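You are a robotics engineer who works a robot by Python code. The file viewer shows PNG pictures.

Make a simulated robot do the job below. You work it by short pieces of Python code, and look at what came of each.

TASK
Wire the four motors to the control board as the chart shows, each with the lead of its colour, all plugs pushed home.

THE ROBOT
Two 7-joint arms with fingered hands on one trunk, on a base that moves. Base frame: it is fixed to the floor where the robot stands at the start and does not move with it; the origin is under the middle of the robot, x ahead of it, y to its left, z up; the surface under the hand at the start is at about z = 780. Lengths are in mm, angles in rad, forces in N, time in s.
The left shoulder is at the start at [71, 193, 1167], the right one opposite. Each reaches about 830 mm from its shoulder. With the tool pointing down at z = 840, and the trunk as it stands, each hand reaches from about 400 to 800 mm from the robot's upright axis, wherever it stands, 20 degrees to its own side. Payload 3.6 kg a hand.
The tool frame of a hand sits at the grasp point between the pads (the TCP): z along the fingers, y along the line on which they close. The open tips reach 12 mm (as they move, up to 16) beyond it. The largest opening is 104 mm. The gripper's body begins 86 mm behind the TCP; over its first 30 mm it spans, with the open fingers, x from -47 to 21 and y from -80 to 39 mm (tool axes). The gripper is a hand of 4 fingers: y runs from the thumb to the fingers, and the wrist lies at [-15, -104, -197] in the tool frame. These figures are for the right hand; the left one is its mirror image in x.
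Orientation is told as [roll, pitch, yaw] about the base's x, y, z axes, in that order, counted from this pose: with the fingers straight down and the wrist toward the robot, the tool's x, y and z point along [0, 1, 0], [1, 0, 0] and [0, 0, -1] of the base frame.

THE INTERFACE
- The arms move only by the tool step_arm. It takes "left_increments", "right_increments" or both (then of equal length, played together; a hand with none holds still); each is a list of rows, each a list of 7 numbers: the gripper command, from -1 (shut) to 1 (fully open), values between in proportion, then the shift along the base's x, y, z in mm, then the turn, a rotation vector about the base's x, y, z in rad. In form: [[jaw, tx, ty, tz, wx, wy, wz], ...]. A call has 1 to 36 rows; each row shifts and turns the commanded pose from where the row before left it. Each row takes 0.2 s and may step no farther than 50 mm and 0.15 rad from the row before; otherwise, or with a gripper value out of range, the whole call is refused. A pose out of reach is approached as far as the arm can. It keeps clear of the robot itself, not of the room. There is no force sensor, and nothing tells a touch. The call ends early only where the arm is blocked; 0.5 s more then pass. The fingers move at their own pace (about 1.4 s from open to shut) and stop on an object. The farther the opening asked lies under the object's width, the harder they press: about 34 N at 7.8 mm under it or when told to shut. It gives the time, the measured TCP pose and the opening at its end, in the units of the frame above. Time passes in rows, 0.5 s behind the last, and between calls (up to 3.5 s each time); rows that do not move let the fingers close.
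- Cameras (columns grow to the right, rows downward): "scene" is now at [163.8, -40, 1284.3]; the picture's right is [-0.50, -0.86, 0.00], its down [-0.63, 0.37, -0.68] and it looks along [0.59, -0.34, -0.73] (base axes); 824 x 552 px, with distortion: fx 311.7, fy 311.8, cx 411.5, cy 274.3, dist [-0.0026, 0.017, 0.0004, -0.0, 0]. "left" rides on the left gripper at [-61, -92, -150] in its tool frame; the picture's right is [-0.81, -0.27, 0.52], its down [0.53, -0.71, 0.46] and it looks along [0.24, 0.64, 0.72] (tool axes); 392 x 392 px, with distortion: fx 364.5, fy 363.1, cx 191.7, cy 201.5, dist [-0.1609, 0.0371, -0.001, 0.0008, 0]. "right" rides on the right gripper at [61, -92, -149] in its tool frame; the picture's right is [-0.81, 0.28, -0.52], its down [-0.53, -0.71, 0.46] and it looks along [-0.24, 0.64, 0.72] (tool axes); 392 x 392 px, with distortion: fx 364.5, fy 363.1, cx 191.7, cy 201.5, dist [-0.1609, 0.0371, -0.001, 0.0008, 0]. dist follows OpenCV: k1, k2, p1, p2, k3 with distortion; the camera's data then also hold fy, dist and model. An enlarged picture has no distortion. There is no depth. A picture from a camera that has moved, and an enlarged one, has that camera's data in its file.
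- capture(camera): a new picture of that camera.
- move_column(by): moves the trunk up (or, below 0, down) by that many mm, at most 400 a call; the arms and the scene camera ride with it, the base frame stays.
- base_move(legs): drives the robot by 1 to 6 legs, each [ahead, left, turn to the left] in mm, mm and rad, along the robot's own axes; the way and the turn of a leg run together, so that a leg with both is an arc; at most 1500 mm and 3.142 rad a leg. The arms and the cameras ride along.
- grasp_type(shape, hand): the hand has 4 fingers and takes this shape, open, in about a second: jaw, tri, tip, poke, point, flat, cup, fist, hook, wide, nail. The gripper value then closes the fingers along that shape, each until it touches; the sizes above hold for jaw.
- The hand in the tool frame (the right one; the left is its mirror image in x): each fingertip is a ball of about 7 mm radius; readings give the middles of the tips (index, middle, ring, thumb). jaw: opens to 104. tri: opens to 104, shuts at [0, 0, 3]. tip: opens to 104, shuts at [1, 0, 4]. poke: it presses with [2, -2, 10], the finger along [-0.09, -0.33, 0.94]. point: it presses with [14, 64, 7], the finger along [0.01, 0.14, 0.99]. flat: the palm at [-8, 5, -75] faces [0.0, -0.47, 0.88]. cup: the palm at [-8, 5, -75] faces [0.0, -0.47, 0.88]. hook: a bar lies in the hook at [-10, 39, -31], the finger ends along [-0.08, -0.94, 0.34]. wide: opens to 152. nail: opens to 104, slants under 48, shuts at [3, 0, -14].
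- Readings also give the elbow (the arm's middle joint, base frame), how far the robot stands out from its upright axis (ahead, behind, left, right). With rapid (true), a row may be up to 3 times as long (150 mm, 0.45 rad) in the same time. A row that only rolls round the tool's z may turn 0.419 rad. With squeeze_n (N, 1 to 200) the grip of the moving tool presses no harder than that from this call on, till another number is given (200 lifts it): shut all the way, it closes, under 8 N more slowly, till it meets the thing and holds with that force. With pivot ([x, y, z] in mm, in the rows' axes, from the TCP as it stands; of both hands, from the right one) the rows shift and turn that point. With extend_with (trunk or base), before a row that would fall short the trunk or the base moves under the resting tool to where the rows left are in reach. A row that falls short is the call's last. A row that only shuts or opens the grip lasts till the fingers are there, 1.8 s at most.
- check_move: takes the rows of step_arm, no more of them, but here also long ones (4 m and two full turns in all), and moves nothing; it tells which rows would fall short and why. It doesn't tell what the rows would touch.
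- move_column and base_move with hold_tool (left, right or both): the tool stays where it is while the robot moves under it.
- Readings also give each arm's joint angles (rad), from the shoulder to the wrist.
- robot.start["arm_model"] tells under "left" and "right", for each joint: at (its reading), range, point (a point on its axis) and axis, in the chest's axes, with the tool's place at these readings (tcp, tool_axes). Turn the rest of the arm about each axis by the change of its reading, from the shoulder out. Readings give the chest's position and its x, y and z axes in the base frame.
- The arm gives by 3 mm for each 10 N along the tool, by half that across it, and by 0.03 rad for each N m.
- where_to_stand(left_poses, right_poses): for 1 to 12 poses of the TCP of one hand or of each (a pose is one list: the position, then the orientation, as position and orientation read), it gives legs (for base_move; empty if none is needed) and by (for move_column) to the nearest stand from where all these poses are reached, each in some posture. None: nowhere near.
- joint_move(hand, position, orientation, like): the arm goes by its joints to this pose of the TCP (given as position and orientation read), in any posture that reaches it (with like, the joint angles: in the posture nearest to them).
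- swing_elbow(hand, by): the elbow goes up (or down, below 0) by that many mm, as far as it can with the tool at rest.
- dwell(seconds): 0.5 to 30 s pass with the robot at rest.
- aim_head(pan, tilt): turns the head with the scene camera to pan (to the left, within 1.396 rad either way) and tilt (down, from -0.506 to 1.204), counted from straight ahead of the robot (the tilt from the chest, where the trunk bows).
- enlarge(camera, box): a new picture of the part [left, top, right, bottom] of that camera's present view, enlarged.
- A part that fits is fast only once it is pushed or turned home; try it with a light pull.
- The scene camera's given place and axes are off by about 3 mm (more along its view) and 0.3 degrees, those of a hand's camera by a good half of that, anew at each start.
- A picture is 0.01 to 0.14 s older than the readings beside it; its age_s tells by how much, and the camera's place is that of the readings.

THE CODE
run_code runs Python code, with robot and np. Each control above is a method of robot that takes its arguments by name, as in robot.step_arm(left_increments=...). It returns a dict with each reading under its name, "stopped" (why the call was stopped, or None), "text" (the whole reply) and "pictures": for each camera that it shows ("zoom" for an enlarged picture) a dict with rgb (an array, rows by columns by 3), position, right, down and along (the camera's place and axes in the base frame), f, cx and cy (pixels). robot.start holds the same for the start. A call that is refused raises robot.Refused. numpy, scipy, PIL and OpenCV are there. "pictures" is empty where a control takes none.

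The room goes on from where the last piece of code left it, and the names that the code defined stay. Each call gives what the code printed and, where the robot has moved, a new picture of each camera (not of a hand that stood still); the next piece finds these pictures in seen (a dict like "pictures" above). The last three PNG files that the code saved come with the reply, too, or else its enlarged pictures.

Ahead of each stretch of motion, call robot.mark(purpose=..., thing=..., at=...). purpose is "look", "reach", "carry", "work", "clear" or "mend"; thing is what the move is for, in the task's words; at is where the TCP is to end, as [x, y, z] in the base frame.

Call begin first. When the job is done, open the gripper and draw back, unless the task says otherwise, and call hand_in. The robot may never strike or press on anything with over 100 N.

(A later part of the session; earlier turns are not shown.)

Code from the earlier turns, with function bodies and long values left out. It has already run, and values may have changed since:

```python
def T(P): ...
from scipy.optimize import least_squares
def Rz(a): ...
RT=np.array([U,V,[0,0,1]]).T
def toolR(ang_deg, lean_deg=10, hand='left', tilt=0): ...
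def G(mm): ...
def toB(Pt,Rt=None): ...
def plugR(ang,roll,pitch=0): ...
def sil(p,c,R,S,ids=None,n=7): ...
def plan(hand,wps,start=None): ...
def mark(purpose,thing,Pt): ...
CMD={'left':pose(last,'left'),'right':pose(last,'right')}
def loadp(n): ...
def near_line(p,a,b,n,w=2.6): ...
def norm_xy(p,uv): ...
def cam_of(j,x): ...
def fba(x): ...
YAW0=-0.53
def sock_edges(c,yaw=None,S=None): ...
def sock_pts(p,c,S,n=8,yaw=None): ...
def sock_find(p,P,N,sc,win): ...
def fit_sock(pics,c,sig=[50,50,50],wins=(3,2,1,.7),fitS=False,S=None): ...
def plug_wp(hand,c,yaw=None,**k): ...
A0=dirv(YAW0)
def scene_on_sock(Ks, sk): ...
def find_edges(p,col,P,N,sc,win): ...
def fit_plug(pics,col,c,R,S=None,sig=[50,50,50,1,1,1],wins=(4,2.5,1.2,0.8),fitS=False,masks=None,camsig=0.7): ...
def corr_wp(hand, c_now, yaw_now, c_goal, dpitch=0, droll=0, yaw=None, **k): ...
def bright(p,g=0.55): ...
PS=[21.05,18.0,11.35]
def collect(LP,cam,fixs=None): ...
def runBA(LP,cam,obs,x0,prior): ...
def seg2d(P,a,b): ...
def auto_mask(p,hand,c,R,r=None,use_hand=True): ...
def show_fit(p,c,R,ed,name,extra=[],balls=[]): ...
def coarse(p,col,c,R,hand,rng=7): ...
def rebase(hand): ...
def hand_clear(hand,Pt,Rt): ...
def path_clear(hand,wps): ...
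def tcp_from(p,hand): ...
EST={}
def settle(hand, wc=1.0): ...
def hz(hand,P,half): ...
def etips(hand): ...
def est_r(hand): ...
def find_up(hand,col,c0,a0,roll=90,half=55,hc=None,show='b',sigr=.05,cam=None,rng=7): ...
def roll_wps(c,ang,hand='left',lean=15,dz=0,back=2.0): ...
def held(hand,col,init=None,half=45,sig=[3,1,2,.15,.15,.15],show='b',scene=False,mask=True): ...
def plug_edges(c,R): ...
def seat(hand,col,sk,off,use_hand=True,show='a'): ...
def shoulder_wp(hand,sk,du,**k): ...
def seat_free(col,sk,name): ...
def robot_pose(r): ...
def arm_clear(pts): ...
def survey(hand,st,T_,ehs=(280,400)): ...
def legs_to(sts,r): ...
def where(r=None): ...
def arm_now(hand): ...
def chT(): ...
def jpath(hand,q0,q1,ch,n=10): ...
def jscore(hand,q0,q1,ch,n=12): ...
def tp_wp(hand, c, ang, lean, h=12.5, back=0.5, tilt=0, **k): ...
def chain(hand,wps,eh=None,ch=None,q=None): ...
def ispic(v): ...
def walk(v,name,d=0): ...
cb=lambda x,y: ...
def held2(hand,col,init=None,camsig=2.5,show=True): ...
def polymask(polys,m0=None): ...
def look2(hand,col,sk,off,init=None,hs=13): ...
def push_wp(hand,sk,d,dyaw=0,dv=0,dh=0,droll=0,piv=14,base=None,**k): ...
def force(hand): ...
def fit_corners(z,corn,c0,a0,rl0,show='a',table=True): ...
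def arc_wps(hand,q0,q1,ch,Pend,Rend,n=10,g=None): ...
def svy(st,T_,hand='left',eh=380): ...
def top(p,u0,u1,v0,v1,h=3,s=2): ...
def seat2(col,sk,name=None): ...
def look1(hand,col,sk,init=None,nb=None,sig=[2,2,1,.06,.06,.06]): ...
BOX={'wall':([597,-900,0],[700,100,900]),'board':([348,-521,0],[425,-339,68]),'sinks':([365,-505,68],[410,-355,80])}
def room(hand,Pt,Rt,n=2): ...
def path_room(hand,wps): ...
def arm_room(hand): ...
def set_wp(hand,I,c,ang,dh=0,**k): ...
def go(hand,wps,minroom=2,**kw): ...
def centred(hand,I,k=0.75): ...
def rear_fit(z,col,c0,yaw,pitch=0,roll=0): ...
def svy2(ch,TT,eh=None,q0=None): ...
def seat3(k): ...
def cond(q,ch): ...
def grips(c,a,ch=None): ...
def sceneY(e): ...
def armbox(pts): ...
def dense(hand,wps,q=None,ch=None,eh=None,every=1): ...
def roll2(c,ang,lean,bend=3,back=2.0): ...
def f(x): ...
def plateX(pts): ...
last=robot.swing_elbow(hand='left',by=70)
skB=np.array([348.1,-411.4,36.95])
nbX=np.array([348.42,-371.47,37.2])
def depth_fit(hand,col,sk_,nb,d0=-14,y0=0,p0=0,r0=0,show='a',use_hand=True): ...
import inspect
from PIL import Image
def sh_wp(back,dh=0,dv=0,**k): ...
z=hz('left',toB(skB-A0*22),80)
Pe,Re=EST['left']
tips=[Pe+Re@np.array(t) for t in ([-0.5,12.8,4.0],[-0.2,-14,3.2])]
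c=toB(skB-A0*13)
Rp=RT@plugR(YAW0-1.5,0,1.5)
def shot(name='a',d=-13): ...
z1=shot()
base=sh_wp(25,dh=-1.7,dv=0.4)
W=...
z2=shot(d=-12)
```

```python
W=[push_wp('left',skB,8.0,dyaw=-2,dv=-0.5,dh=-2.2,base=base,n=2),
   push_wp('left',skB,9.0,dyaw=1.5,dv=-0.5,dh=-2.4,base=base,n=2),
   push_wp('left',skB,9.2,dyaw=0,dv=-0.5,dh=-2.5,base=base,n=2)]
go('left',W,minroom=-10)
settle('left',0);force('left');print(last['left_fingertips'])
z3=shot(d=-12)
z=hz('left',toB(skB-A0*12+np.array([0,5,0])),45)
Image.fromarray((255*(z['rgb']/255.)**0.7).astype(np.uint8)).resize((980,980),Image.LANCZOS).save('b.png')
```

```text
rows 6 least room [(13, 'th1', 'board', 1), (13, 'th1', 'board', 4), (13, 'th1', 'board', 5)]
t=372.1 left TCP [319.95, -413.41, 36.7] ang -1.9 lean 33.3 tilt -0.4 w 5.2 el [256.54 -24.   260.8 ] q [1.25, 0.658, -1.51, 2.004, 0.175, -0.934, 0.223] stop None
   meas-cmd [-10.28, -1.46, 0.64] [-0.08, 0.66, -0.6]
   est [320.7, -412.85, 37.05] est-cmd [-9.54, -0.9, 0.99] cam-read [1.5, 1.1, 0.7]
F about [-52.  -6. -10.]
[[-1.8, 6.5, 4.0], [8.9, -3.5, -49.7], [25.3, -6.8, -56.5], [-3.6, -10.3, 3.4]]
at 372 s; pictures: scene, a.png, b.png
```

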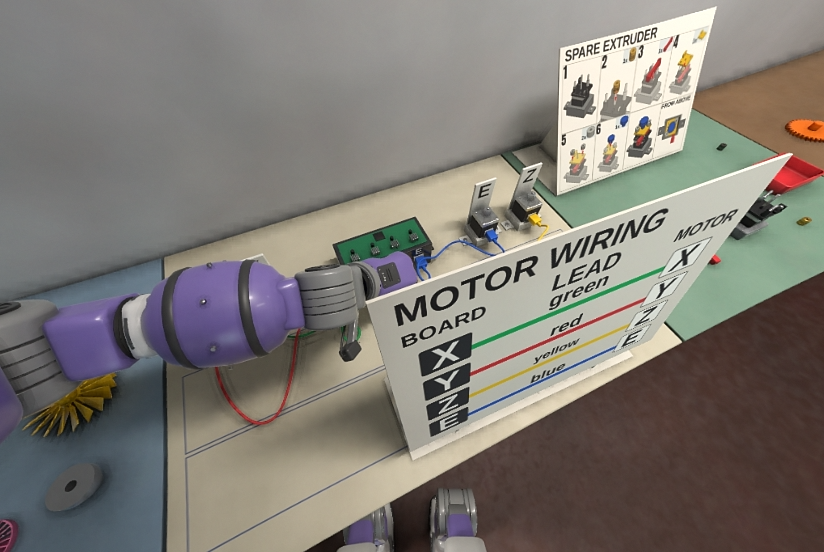

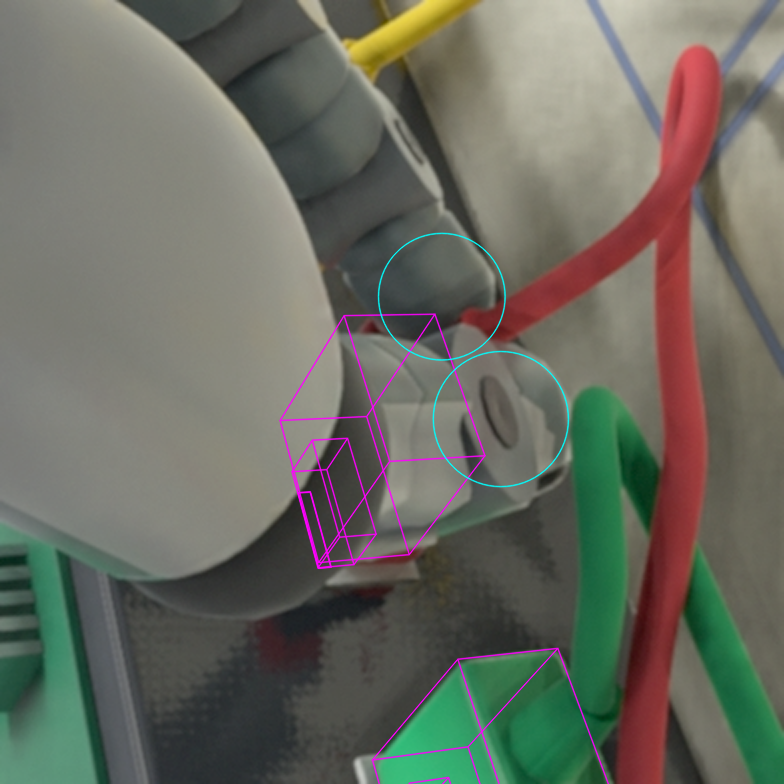

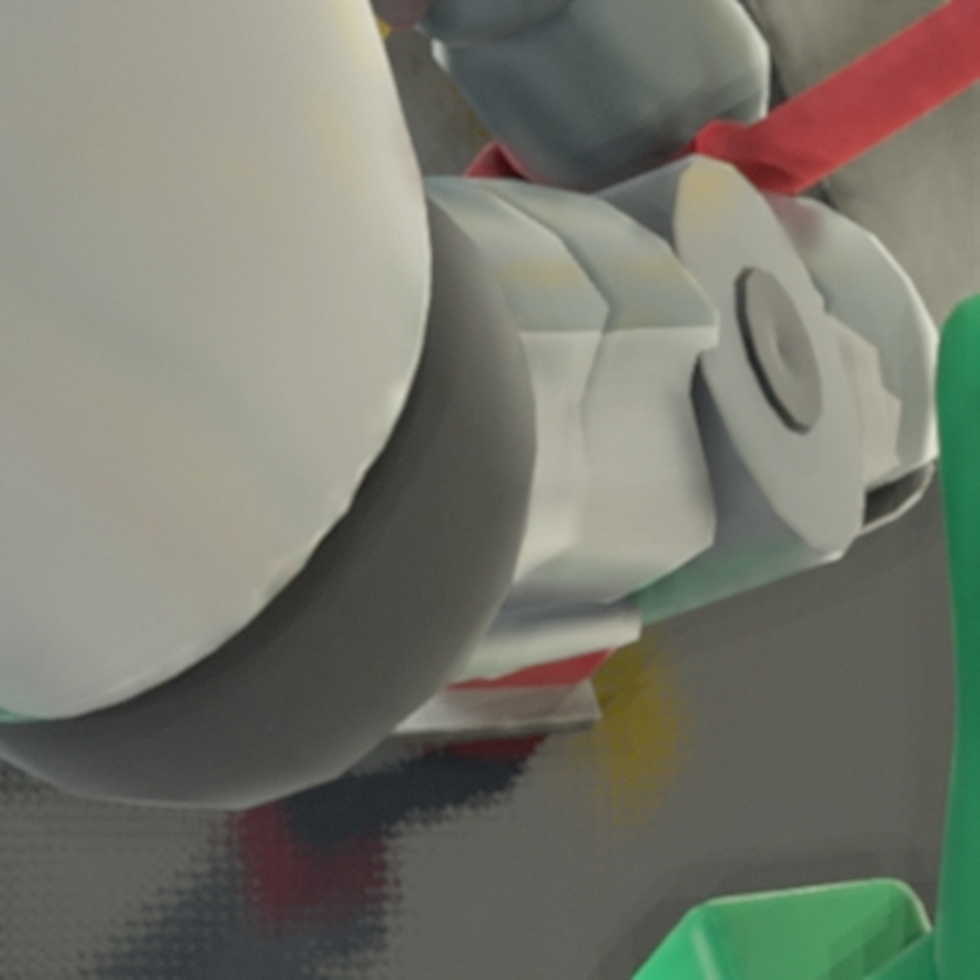

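```python
W=[push_wp('left',skB,9.0,dyaw=0,dv=0,dh=1.8,base=base,n=3),
   push_wp('left',skB,8.8,dyaw=0,dv=0.3,dh=0.4,base=base,n=2)]
go('left',W,minroom=-10)
settle('left',0);force('left');print(last['left_fingertips'])
z4=shot(d=-12)
z=hz('left',toB(skB-A0*12+np.array([0,5,0])),45)
Image.fromarray((255*(z['rgb']/255.)**0.7).astype(np.uint8)).resize((980,980),Image.LANCZOS).save('b.png')
```

```text
rows 5 least room [(13, 'th1', 'board', 0), (13, 'th1', 'board', 1), (13, 'th1', 'board', 2)]
t=373.3 left TCP [317.88, -411.47, 40.4] ang -1.9 lean 33.3 tilt -0.5 w 4.5 el [256.27 -20.71 263.3 ] q [1.253, 0.663, -1.508, 2.012, 0.18, -0.937, 0.222] stop None
   meas-cmd [-11.95, -0.33, 1.44] [0.03, 0.65, -0.6]
   est [319.09, -412.16, 40.4] est-cmd [-10.74, -1.01, 1.44] cam-read [2.4, -1.4, -0.0]
F about [-58.  -7. -10.]
[[-2.2, 7.5, 4.5], [8.9, -3.5, -49.7], [25.3, -6.8, -56.5], [-3.7, -8.6, 3.3]]
at 373 s; pictures: scene, a.png, b.png
```

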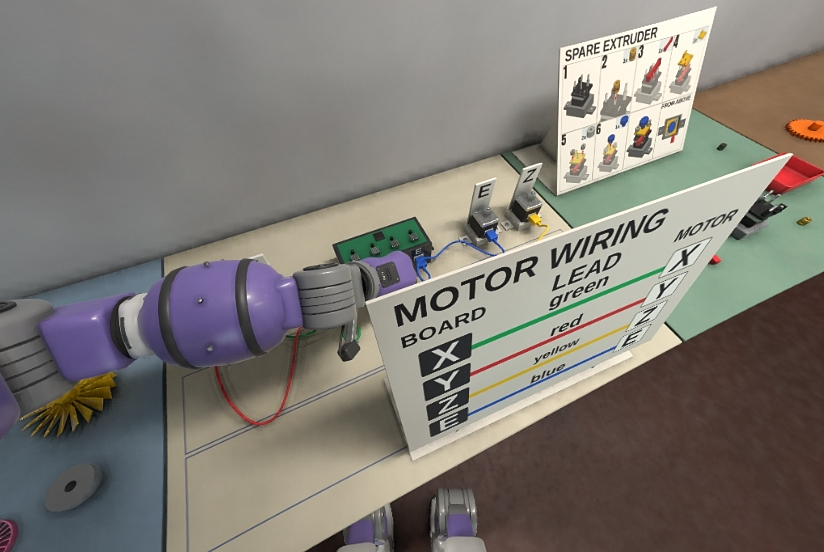

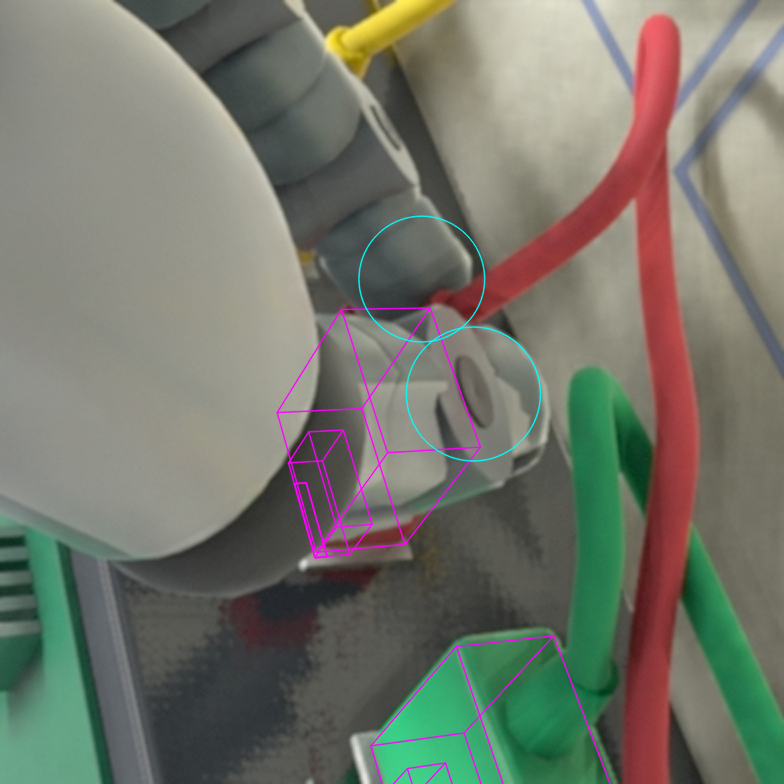

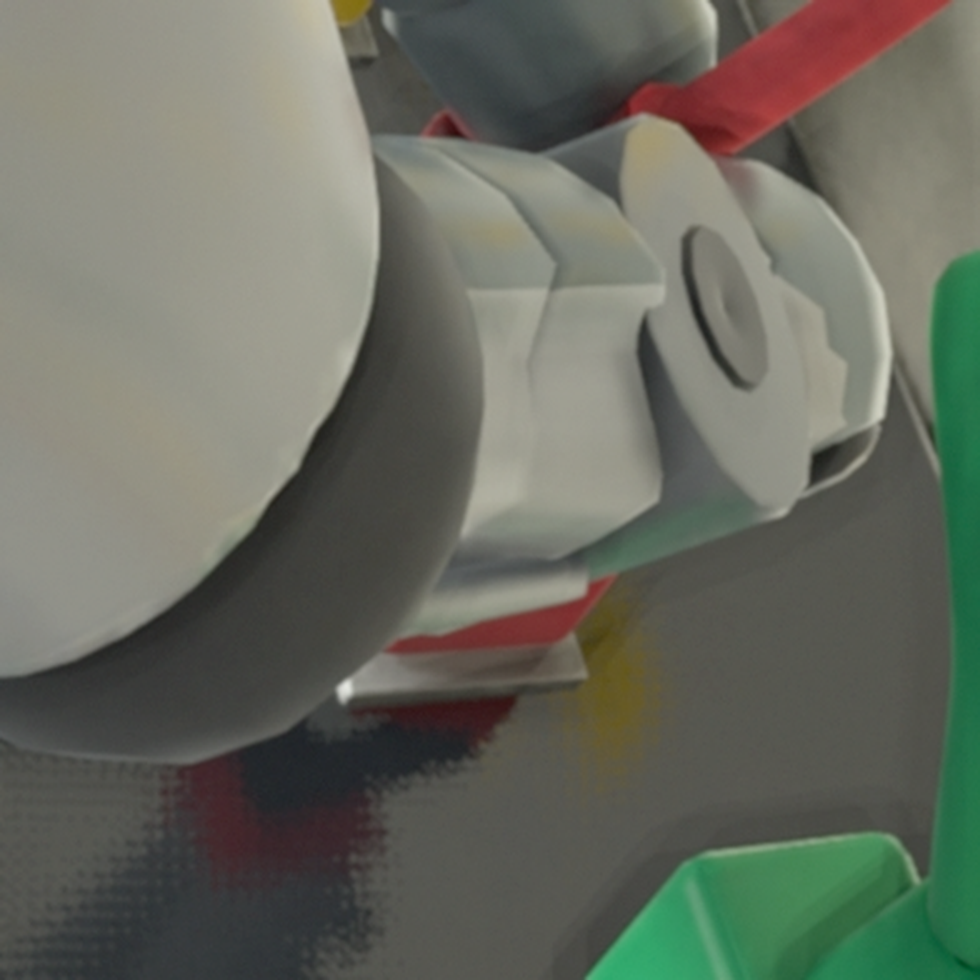

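```python
mark('clear','red plug in board socket Y',np.array([314,-411,82.]))
W=[sh_wp(28.6,dh=0.0,dv=0,n=3),sh_wp(28.8,dh=0.0,g=G(12),n=1),sh_wp(31,dh=0.3,n=2),sh_wp(35,dh=14,g=G(17),n=2),dict(p=np.array([316,-411,82.]),R=toolR(1,35,'left',4),g=G(21.5),n=3)]
go('left',W,minroom=-10)
settle('left',1)
for col,sk_,nm in [('red',skB,'a'),('green',nbX,None),('yellow',np.array([347.8,-451.4,36.9]),None),('blue',np.array([347.5,-491.5,36.9]),None)]:
    try: depth_fit('left',col,sk_,sk_,-12.2,0,0,0,show=nm)
    except Exception as e: print(col,e)
z=hz('left',toB(skB-A0*10),75)
Image.fromarray((255*(z['rgb']/255.)**0.7).astype(np.uint8)).resize((980,980),Image.LANCZOS).save('b.png')
```

```text
rows 11 least room [(18, 'th1', 'board', 0), (22, 'th1', 'board', 1), (26, 'th1', 'board', 2)]
t=376.3 left TCP [316.76, -409.96, 82.1] ang -2.2 lean 34.7 tilt -4.2 w 22.4 el [267.34 -36.96 273.9 ] q [1.332, 0.634, -1.492, 2.119, 0.258, -1.161, 0.209] stop None
   meas-cmd [0.76, 1.04, 0.1] [0.18, 0.22, -0.29]
   est [316.44, -410.07, 81.93] est-cmd [0.44, 0.93, -0.07] cam-read [-0.2, 0.7, -0.4]
sock [ 349.04 -411.31   36.95] S [21.  14.4] n 16 rms 0.079 sd [0.06 0.05 0.  ]
red depth -12.23±0.29 yaw -0.7 pitch 1.4 roll -0.4 size +0.55 play [ 0.03 -0.01] 35
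sock [ 348.93 -371.1    37.2 ] S [21.  14.4] n 17 rms 0.040 sd [0.06 0.03 0.  ]
green depth -12.73±0.37 yaw 0.4 pitch 1.4 roll -0.4 size +0.59 play [ 0.13 -0.03] 36
sock [ 348.93 -451.62   36.9 ] S [21.  14.4] n 19 rms 0.072 sd [0.06 0.06 0.  ]
yellow depth -12.29±0.24 yaw -0.6 pitch -0.8 roll -0.2 size +0.54 play [ 0.01 -0.  ] 33
sock [ 348.86 -491.93   36.9 ] S [21.  14.4] n 18 rms 0.074 sd [0.05 0.07 0.  ]
blue depth -12.47±0.39 yaw -2.5 pitch -1.2 roll 2.1 size +0.42 play [ 0.09 -0.1 ] 23
at 376 s; pictures: scene, left, a.png, b.png
```

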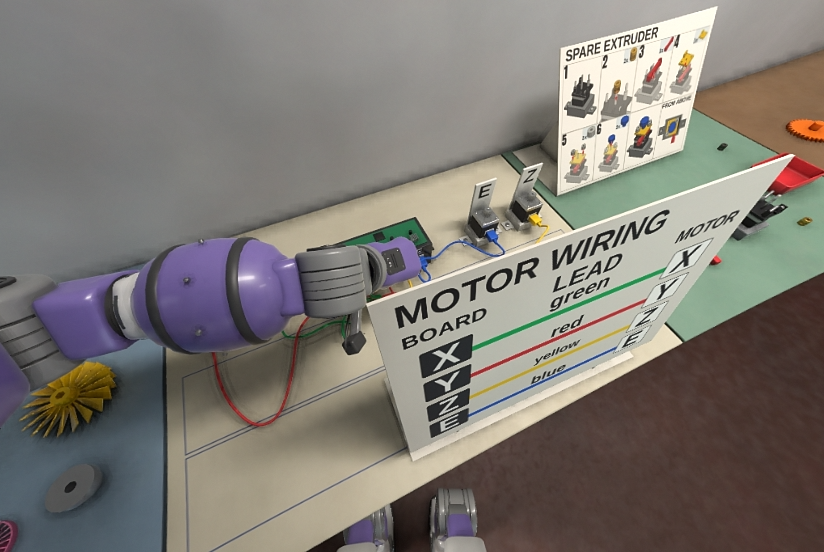

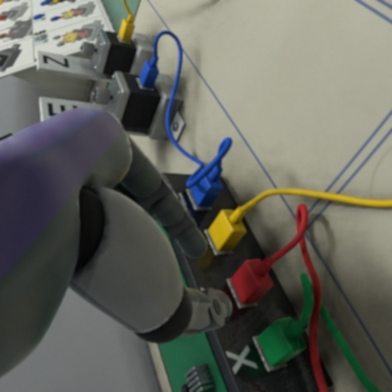

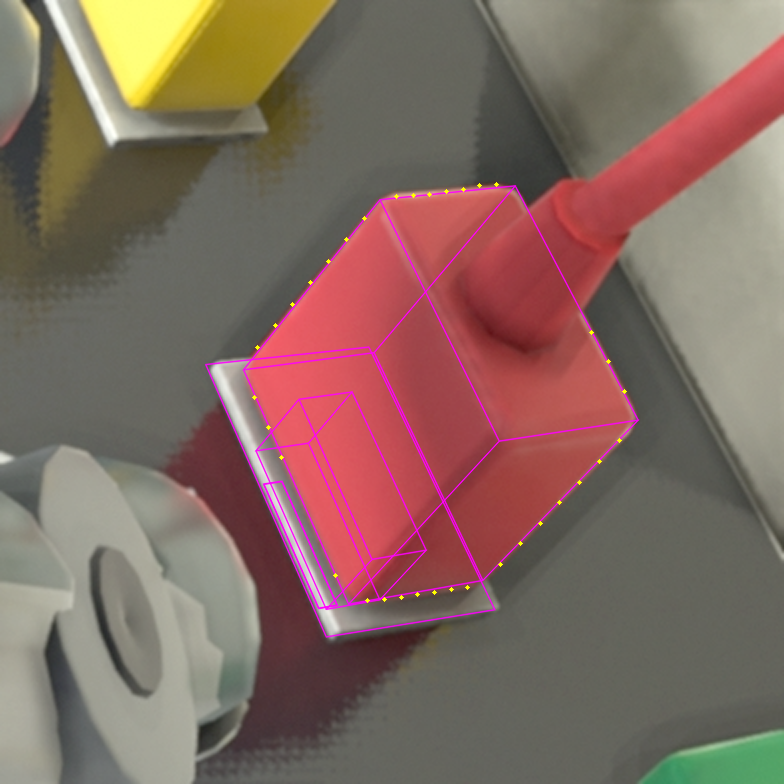

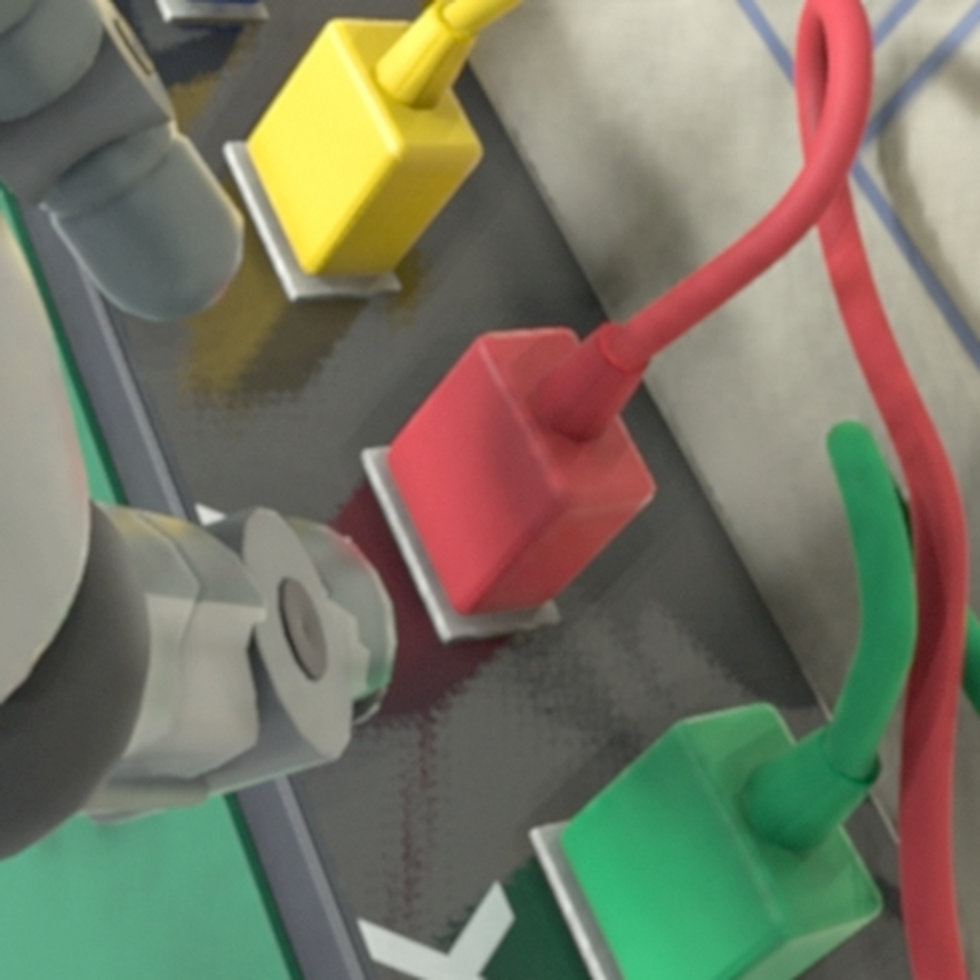

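```python
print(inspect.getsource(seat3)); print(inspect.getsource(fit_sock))
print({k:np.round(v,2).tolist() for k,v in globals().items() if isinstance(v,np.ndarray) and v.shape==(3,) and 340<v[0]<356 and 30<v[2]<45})
for nm,c in [('a',[340,-654.8,37]),('b',[340,-764,37])]:
    z=hz('left',toB(np.array(c,float)),33)
    Image.fromarray((255*(z['rgb']/255.)**0.7).astype(np.uint8)).resize((980,980),Image.LANCZOS).save(nm+'.png')
```

```text
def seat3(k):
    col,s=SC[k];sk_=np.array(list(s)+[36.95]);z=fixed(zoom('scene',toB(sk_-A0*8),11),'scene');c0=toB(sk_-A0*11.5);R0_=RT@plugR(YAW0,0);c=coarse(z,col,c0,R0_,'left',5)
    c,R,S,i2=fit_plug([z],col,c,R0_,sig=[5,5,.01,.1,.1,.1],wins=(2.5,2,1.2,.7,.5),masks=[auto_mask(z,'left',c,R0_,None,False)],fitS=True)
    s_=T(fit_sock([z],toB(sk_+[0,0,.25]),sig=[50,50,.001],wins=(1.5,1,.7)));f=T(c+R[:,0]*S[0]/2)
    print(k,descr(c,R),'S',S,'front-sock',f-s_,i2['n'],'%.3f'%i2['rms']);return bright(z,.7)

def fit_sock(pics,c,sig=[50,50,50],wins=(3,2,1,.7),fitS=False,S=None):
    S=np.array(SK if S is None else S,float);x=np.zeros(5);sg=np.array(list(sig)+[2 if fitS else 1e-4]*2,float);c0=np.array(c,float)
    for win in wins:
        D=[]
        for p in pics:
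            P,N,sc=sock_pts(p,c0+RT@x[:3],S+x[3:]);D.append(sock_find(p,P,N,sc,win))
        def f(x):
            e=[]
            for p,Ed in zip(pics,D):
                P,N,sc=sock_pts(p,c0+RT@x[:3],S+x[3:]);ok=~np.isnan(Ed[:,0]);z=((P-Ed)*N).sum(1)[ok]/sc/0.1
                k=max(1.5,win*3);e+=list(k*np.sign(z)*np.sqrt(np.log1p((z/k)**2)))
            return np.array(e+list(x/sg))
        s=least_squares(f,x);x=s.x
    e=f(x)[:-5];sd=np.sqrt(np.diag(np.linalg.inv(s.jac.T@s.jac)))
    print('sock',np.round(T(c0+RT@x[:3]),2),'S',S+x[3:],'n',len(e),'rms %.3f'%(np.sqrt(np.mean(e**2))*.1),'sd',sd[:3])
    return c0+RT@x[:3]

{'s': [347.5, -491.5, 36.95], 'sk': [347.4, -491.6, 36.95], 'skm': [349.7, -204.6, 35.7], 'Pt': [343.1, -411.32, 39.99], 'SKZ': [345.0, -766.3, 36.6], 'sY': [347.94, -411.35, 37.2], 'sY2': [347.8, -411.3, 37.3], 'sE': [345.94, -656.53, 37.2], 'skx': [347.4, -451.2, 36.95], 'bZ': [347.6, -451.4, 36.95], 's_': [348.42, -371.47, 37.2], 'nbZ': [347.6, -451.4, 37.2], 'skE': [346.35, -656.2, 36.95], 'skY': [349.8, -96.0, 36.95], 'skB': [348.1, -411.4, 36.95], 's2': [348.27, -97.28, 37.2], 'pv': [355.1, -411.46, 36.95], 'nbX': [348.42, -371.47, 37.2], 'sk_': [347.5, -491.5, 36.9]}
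at 376 s; pictures: a.png, b.png
```

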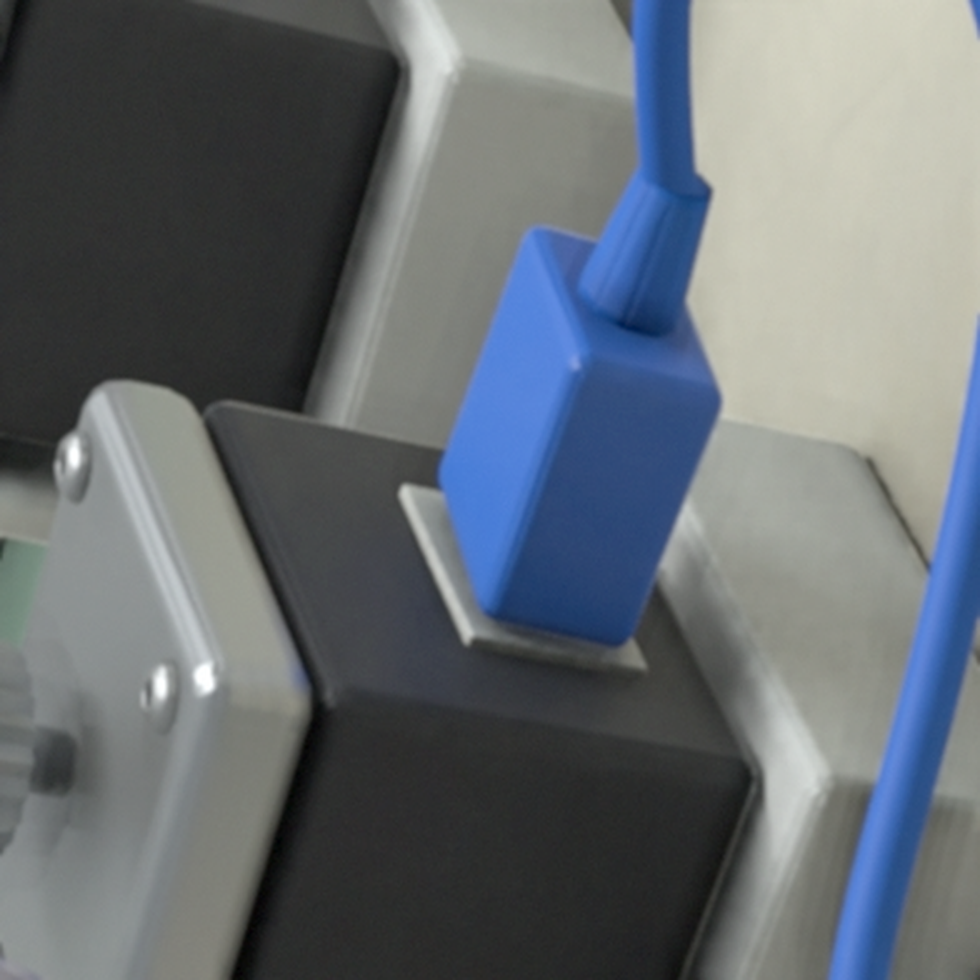

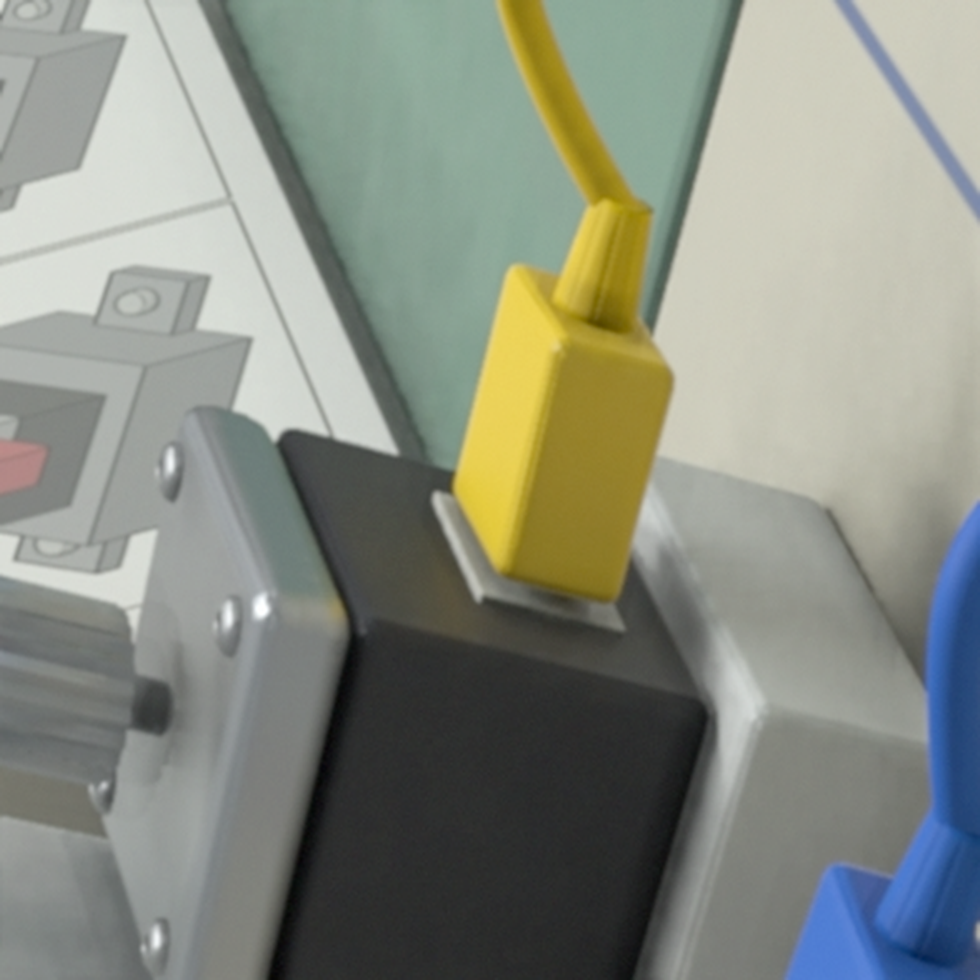

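```python
def depth_fit2(hand,col,nb,d0=-12.2,y0=0,p0=0,r0=0,show=None,half=33,size=None,use_hand=True):
    zz=hz(hand,toB(nb-A0*9),half);s=T(fit_sock([zz],toB(nb),sig=[50,50,.001],wins=(3,2,1,.7,.5)))-np.array([0,0,.25]);z=zz
    def un(x):
        R=plugR(YAW0+x[1],x[3],x[2]);tipc=s+A0*(x[0]+20.3)/2+np.array([0,x[5],x[6]]);return toB(tipc-R[:,0]*((x[0]+20.3)/2-x[0])),RT@R,np.array(PS)+x[4]
    x=np.array([d0,y0,p0,r0,0.3,0,0.])
    for win in (2.5,2,1.2,.7,.5):
        c,R,S=un(x);P,N,ids,sc=sil(z,c,R,S);Ed=find_edges(z,col,P,N,sc,win);Ed[auto_mask(z,hand,c,R,est_r(hand),use_hand)(P)]=np.nan;ok=~np.isnan(Ed[:,0])
        def f(x):
            P,N,_,_=sil(z,*un(x),ids);e=((P-Ed)*N).sum(1)[ok]/sc/0.15;k=max(.8,win*1.2)
            return np.r_[k*np.sign(e)*np.sqrt(np.log1p((e/k)**2)),x[1]/5,x[2]/5,x[3]/4,(x[4]-.3)/.3,x[5]/.15,x[6]/.15]
        s_=least_squares(f,x);x=s_.x
    sd=np.sqrt(np.diag(np.linalg.inv(s_.jac.T@s_.jac)));print('   ',col,'depth %.2f±%.2f yaw %.1f pitch %.1f roll %.1f size %+.2f play'%(x[0],sd[0],*x[1:5]),x[5:],ok.sum())
    if show: show_fit(z,*un(x)[:2],Ed,show,extra=sock_edges(toB(s+[0,0,.25])))
    return x
for col,nb,nm,hf in [('blue',[346.6,-656.5,37.2],'a',33),('yellow',[345.6,-766.3,37.2],'b',33),('blue',[348.5,-491.8,37.2],'c',33),('yellow',[348.6,-451.6,37.2],None,36),('red',[348.8,-411.3,37.2],None,42),('green',[348.9,-371.2,37.2],None,46)]:
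    try: depth_fit2('left',col,np.array(nb),show=nm,half=hf)
    except Exception as e: print(col,e)
```

```text
sock [ 347.71 -657.86   37.2 ] S [21.  14.4] n 15 rms 0.068 sd [0.06 0.14 0.  ]
    blue depth -12.05±0.17 yaw -4.1 pitch -0.8 roll 2.7 size +0.31 play [ 0.03 -0.05] 32
sock [ 347.3 -769.3   37.2] S [21.  14.4] n 17 rms 0.080 sd [0.06 0.18 0.  ]
    yellow depth -11.95±0.11 yaw 0.4 pitch -0.4 roll -1.0 size +0.31 play [ 0.03 -0.09] 32
sock [ 348.41 -491.51   37.2 ] S [21.  14.4] n 16 rms 0.049 sd [0.06 0.08 0.  ]
    blue depth -12.04±0.38 yaw -1.7 pitch -1.6 roll 2.3 size +0.34 play [ 0.05 -0.06] 23
sock [ 348.52 -451.28   37.2 ] S [21.  14.4] n 19 rms 0.059 sd [0.06 0.06 0.  ]
    yellow depth -11.89±0.24 yaw 0.1 pitch -1.2 roll -0.1 size +0.46 play [-0.05  0.04] 33
sock [ 348.75 -411.15   37.2 ] S [21.  14.4] n 16 rms 0.061 sd [0.06 0.05 0.  ]
    red depth -11.96±0.28 yaw -0.3 pitch 1.3 roll -0.1 size +0.52 play [-0.02  0.02] 35
sock [ 348.99 -371.08   37.2 ] S [21.  14.4] n 19 rms 0.062 sd [0.06 0.03 0.  ]
    green depth -12.64±0.36 yaw 0.3 pitch 1.8 roll -0.6 size +0.63 play [ 0.06 -0.01] 36
at 376 s; pictures: a.png, b.png, c.png
```

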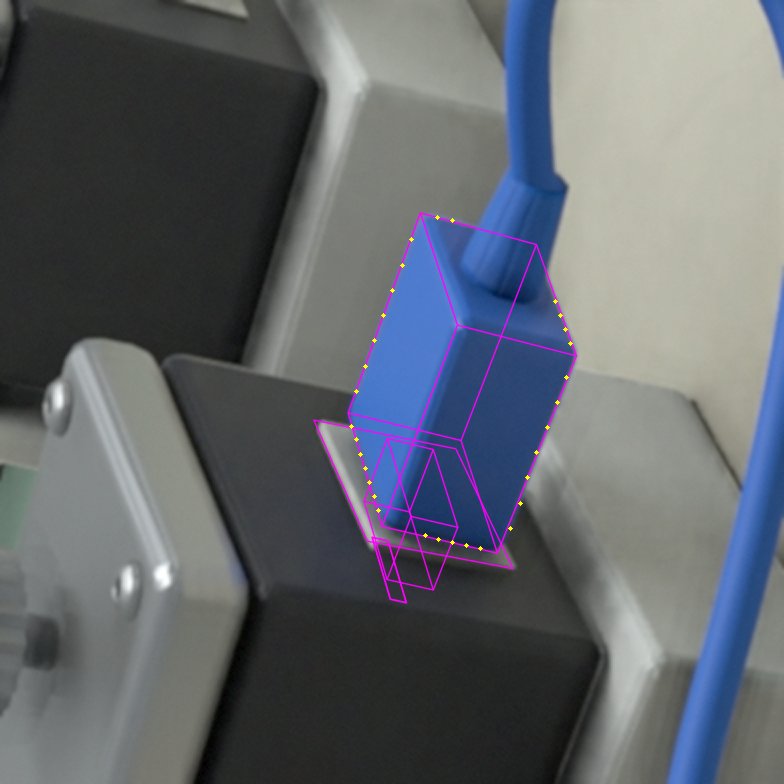

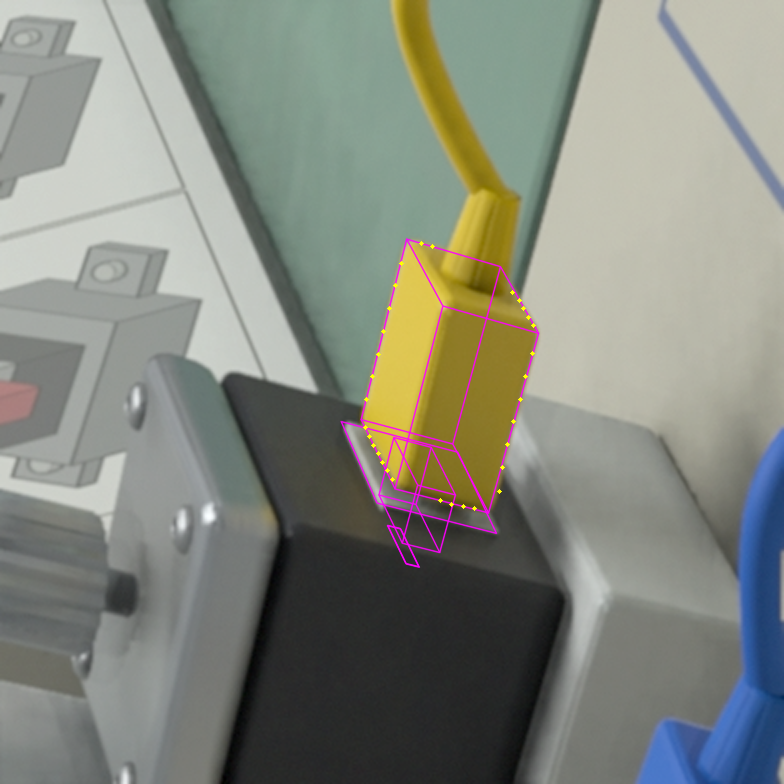

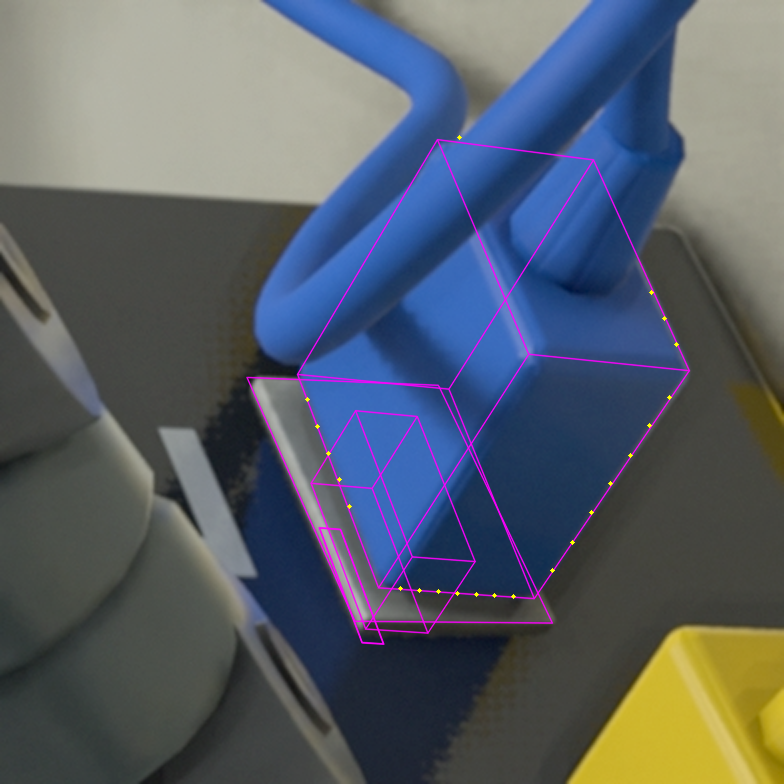

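```python
p=robot.capture(camera='scene')['pictures']['scene'];print('scene cam',T(p['position']),RT.T@p['along'])
print(BOX)
```

```text
scene cam [  19.86 -321.15  543.1 ] [ 0.49 -0.23 -0.84]
{'wall': ([597, -900, 0], [700, 100, 900]), 'board': ([348, -521, 0], [425, -339, 68]), 'sinks': ([365, -505, 68], [410, -355, 80]), 'plateY': ([388, -120.4, 0], [397, -74.4, 142]), 'motorY': ([347, -119.4, 0], [392, -75.4, 68]), 'gearY': ([360, -105.4, 68], [378, -89.4, 88]), 'baseY': ([343, -124.4, 0], [397, -70.4, 21]), 'plateX': ([388, -229, 0], [397, -183, 142]), 'motorX': ([347, -228, 0], [392, -184, 68]), 'gearX': ([360, -214, 68], [378, -198, 88]), 'baseX': ([343, -233, 0], [397, -179, 21]), 'plateE': ([388, -679, 0], [397, -633, 142]), 'motorE': ([347, -678, 0], [392, -634, 68]), 'gearE': ([360, -664, 68], [378, -648, 88]), 'baseE': ([343, -683, 0], [397, -629, 21]), 'plateZ': ([388, -788, 0], [397, -742, 142]), 'motorZ': ([347, -787, 0], [392, -743, 68]), 'gearZ': ([360, -773, 68], [378, -757, 88]), 'baseZ': ([343, -792, 0], [397, -738, 21])}
at 376 s; pictures: none, as the robot has not moved
```

```python
Wa=[dict(p=np.array([318,-375,165.]),R=toolR(3,20,'left',0),g=G(35),step=35)]
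for nm,Wb in [('A',[dict(p=np.array([310,-200,250.]),R=toolR(10,15,'left',0),g=G(60)),dict(p=np.array([270,60,270.]),R=toolR(30,15,'left',0),g=G(80))]),
              ('B',[dict(p=np.array([310,-200,250.]),R=toolR(10,15,'left',0),g=G(60)),dict(p=np.array([230,130,270.]),R=toolR(45,10,'left',0),g=G(80))])]:
    print(nm);W=Wa+Wb
    dense('left',W,every=2)
    c=robot.check_move(left_increments=plan('left',W,CMD['left']));print(c['text'][:400])
```

```text
A
0 [ 317. -398.  110.] e 0.0 [ 1.38  0.71 -1.44  2.19  0.42 -1.15  0.21] el 295 (47, 'fore', 'chart') [(54, 'th1', 'board')]
2 [ 318. -375.  165.] e 0.0 [ 1.48  0.84 -1.31  2.26  0.78 -1.11  0.19] el 334 (77, 'fore', 'chart') [(67, 'cam', 'chart')]
4 [ 315. -305.  199.] e 0.0 [ 1.52  1.1  -1.24  2.41  0.96 -1.07  0.16] el 371 (122, 'fore', 'chart') [(105, 'cam', 'chart')]
6 [ 312. -235.  233.] e 0.0 [ 1.56  1.4  -1.17  2.49  1.22 -0.98  0.03] el 415 (183, 'fore', 'chart') [(121, 'th1', 'plateX')]
8 [ 304. -163.  253.] e 4.2 [ 1.68  1.71 -1.24  2.51  1.49 -0.88 -0.2 ] el 451 (210, 'upper', 'chart') [(141, 'ix1', 'plateX')]
10 [293. -89. 259.] e 2.4 [ 1.83  2.01 -1.39  2.51  1.68 -0.85 -0.46] el 459 (210, 'upper', 'chart') [(151, 'ix1', 'plateY')]
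12 [281. -14. 264.] e 0.0 [ 1.89  2.25 -1.43  2.44  1.85 -0.9  -0.73] el 457 (210, 'upper', 'chart') [(166, 'ix1', 'plateY')]
14 [270.  60. 270.] e 0.0 [ 1.95  2.4  -1.46  2.3   1.97 -1.   -0.94] el 448 (210, 'upper', 'chart') [(205, 'ix1', 'plateY')]
left hand would fall short: row 9 (row 9: joint 4 at its end (1 is at the shoulder); short by 10.0 mm and 0.017 rad; another posture of the arm reaches the last pose; with extend_with the robot looks for a place from which the rows are in reach)
left fingertips at the last pose, as now bent (base frame): [[663.0, 132.0, 1046.0], [649.0, 150.0, 1098.0], [660.0, 158.0, 1111.0], [646.0, 165.0, 1047.0
B
0 [ 317. -398.  110.] e 0.0 [ 1.38  0.71 -1.44  2.19  0.42 -1.15  0.21] el 295 (47, 'fore', 'chart') [(54, 'th1', 'board')]
2 [ 318. -375.  165.] e 0.0 [ 1.48  0.84 -1.31  2.26  0.78 -1.11  0.19] el 334 (77, 'fore', 'chart') [(67, 'cam', 'chart')]
4 [ 315. -305.  199.] e 0.0 [ 1.52  1.1  -1.24  2.41  0.96 -1.07  0.16] el 371 (122, 'fore', 'chart') [(105, 'cam', 'chart')]
6 [ 312. -235.  233.] e 0.0 [ 1.56  1.4  -1.17  2.49  1.22 -0.98  0.03] el 415 (183, 'fore', 'chart') [(121, 'th1', 'plateX')]
8 [ 301. -163.  252.] e 7.2 [ 1.77  1.71 -1.32  2.51  1.5  -0.89 -0.19] el 448 (210, 'upper', 'chart') [(142, 'ix1', 'plateX')]
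10 [283. -90. 257.] e 11.2 [ 2.18  2.02 -1.64  2.51  1.65 -1.02 -0.4 ] el 414 (210, 'upper', 'chart') [(155, 'ix1', 'plateY')]
12 [266. -17. 261.] e 0.0 [ 2.19  2.29 -1.58  2.49  1.74 -1.1  -0.56] el 399 (210, 'upper', 'chart') [(172, 'ix1', 'plateY')]
14 [248.  57. 266.] e 0.0 [ 2.2   2.46 -1.53  2.37  1.84 -1.2  -0.72] el 390 (210, 'upper', 'chart') [(212, 'ix1', 'plateY')]
16 [230. 130. 270.] e 0.0 [ 2.2   2.55 -1.48  2.19  1.89 -1.28 -0.83] el 388 (210, 'upper', 'chart') [(269, 'ix1', 'plateY')]
left hand would fall short: row 9, 10, 11, 12 (row 9: joint 4 at its end (1 is at the shoulder); short by 19.0 mm and 0.035 rad; another posture of the arm reaches the last pose; with extend_with the robot looks for a place from which the rows are in reach)
left fingertips at the last pose, as now bent (base frame): [[632.0, 208.0, 1046.0], [618.0, 225.0, 1098.0], [627.0, 236.0, 1109.0], [608.0, 2
at 376 s; pictures: scene
```

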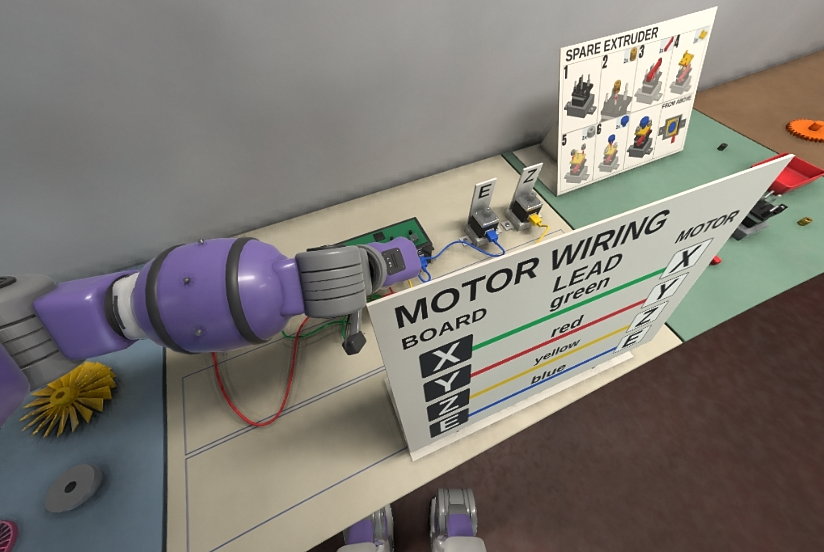

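```python
Wa=[dict(p=np.array([322,-398,125.]),R=toolR(2,26,'left',2),g=G(27),step=35),dict(p=np.array([352,-335,190.]),R=toolR(3,12,'left',0),g=G(35),step=35)]
Wb=[dict(p=np.array([362,-170,225.]),R=toolR(8,12,'left',0),g=G(55)),dict(p=np.array([315,20,240.]),R=toolR(15,12,'left',0),g=G(70))]
dense('left',Wa+Wb,every=2)
c=robot.check_move(left_increments=plan('left',Wa+Wb,CMD['left']));print(c['text'][:200])
if 'every row is in reach' in c['text']:
    mark('clear','red plug in board socket Y',Wb[-1]['p'])
    go('left',Wa);settle('left',1);arm_room('left')
    z=hz('left',toB(np.array([340,-430,37.])),75)
    Image.fromarray((255*(z['rgb']/255.)**0.7).astype(np.uint8)).resize((980,980),Image.LANCZOS).save('b.png')
```

```text
0 [ 319. -404.  103.] e 0.0 [ 1.37  0.68 -1.44  2.16  0.4  -1.15  0.21] el 291 (47, 'fore', 'chart') [(48, 'th1', 'board')]
2 [ 332. -377.  147.] e 0.0 [ 1.47  0.82 -1.34  2.2   0.75 -1.08  0.14] el 328 (85, 'fore', 'chart') [(76, 'th1', 'sinks')]
4 [ 352. -335.  190.] e 0.0 [ 1.55  0.99 -1.24  2.15  1.17 -1.02 -0.05] el 364 (153, 'fore', 'chart') [(97, 'th1', 'plateX')]
6 [ 356. -269.  204.] e 0.0 [ 1.54  1.22 -1.2   2.23  1.31 -0.96 -0.16] el 389 (194, 'fore', 'chart') [(73, 'th1', 'plateX')]
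8 [ 360. -203.  218.] e 0.0 [ 1.53  1.44 -1.17  2.25  1.49 -0.89 -0.34] el 418 (210, 'fore', 'wall') [(83, 'th1', 'plateX')]
10 [ 353. -132.  228.] e 0.0 [ 1.53  1.7  -1.2   2.27  1.71 -0.81 -0.58] el 452 (210, 'upper', 'chart') [(95, 'th1', 'plateY')]
12 [334. -56. 234.] e 0.0 [ 1.59  1.95 -1.31  2.25  1.96 -0.79 -0.9 ] el 478 (210, 'upper', 'chart') [(110, 'ix1', 'plateY')]
14 [315.  20. 240.] e 0.0 [ 1.68  2.13 -1.42  2.16  2.14 -0.89 -1.18] el 483 (210, 'upper', 'chart') [(143, 'ix1', 'plateY')]
every row is in reach
left fingertips at the last pose, as now bent (base frame): [[699.0, 86.0, 1016.0], [694.0, 108.0, 1068.0], [707.0, 113.0, 1080.0], [693.0, 123.0, 1017.0]]
rows 5 least room [(48, 'th1', 'board', 0), (62, 'cam', 'chart', 1), (76, 'th1', 'sinks', 2)]
t=377.8 left TCP [353.18, -335.71, 188.1] ang 3.3 lean 12.1 tilt 0.0 w 36.3 el [271.09  51.45 361.2 ] q [1.546, 0.976, -1.23, 2.145, 1.169, -1.026, -0.045] stop None
   meas-cmd [1.18, -0.71, -1.9] [0.0, -0.09, 0.33]
   est [352.79, -335.1, 189.87] est-cmd [0.79, -0.1, -0.13] cam-read [0.0, 1.1, 3.4]
arm room [(159, 'fore', 'chart'), (190, 'fore', 'plateY')] hand [(97, 'th1', 'plateX')]
at 378 s; pictures: scene, left, b.png
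```

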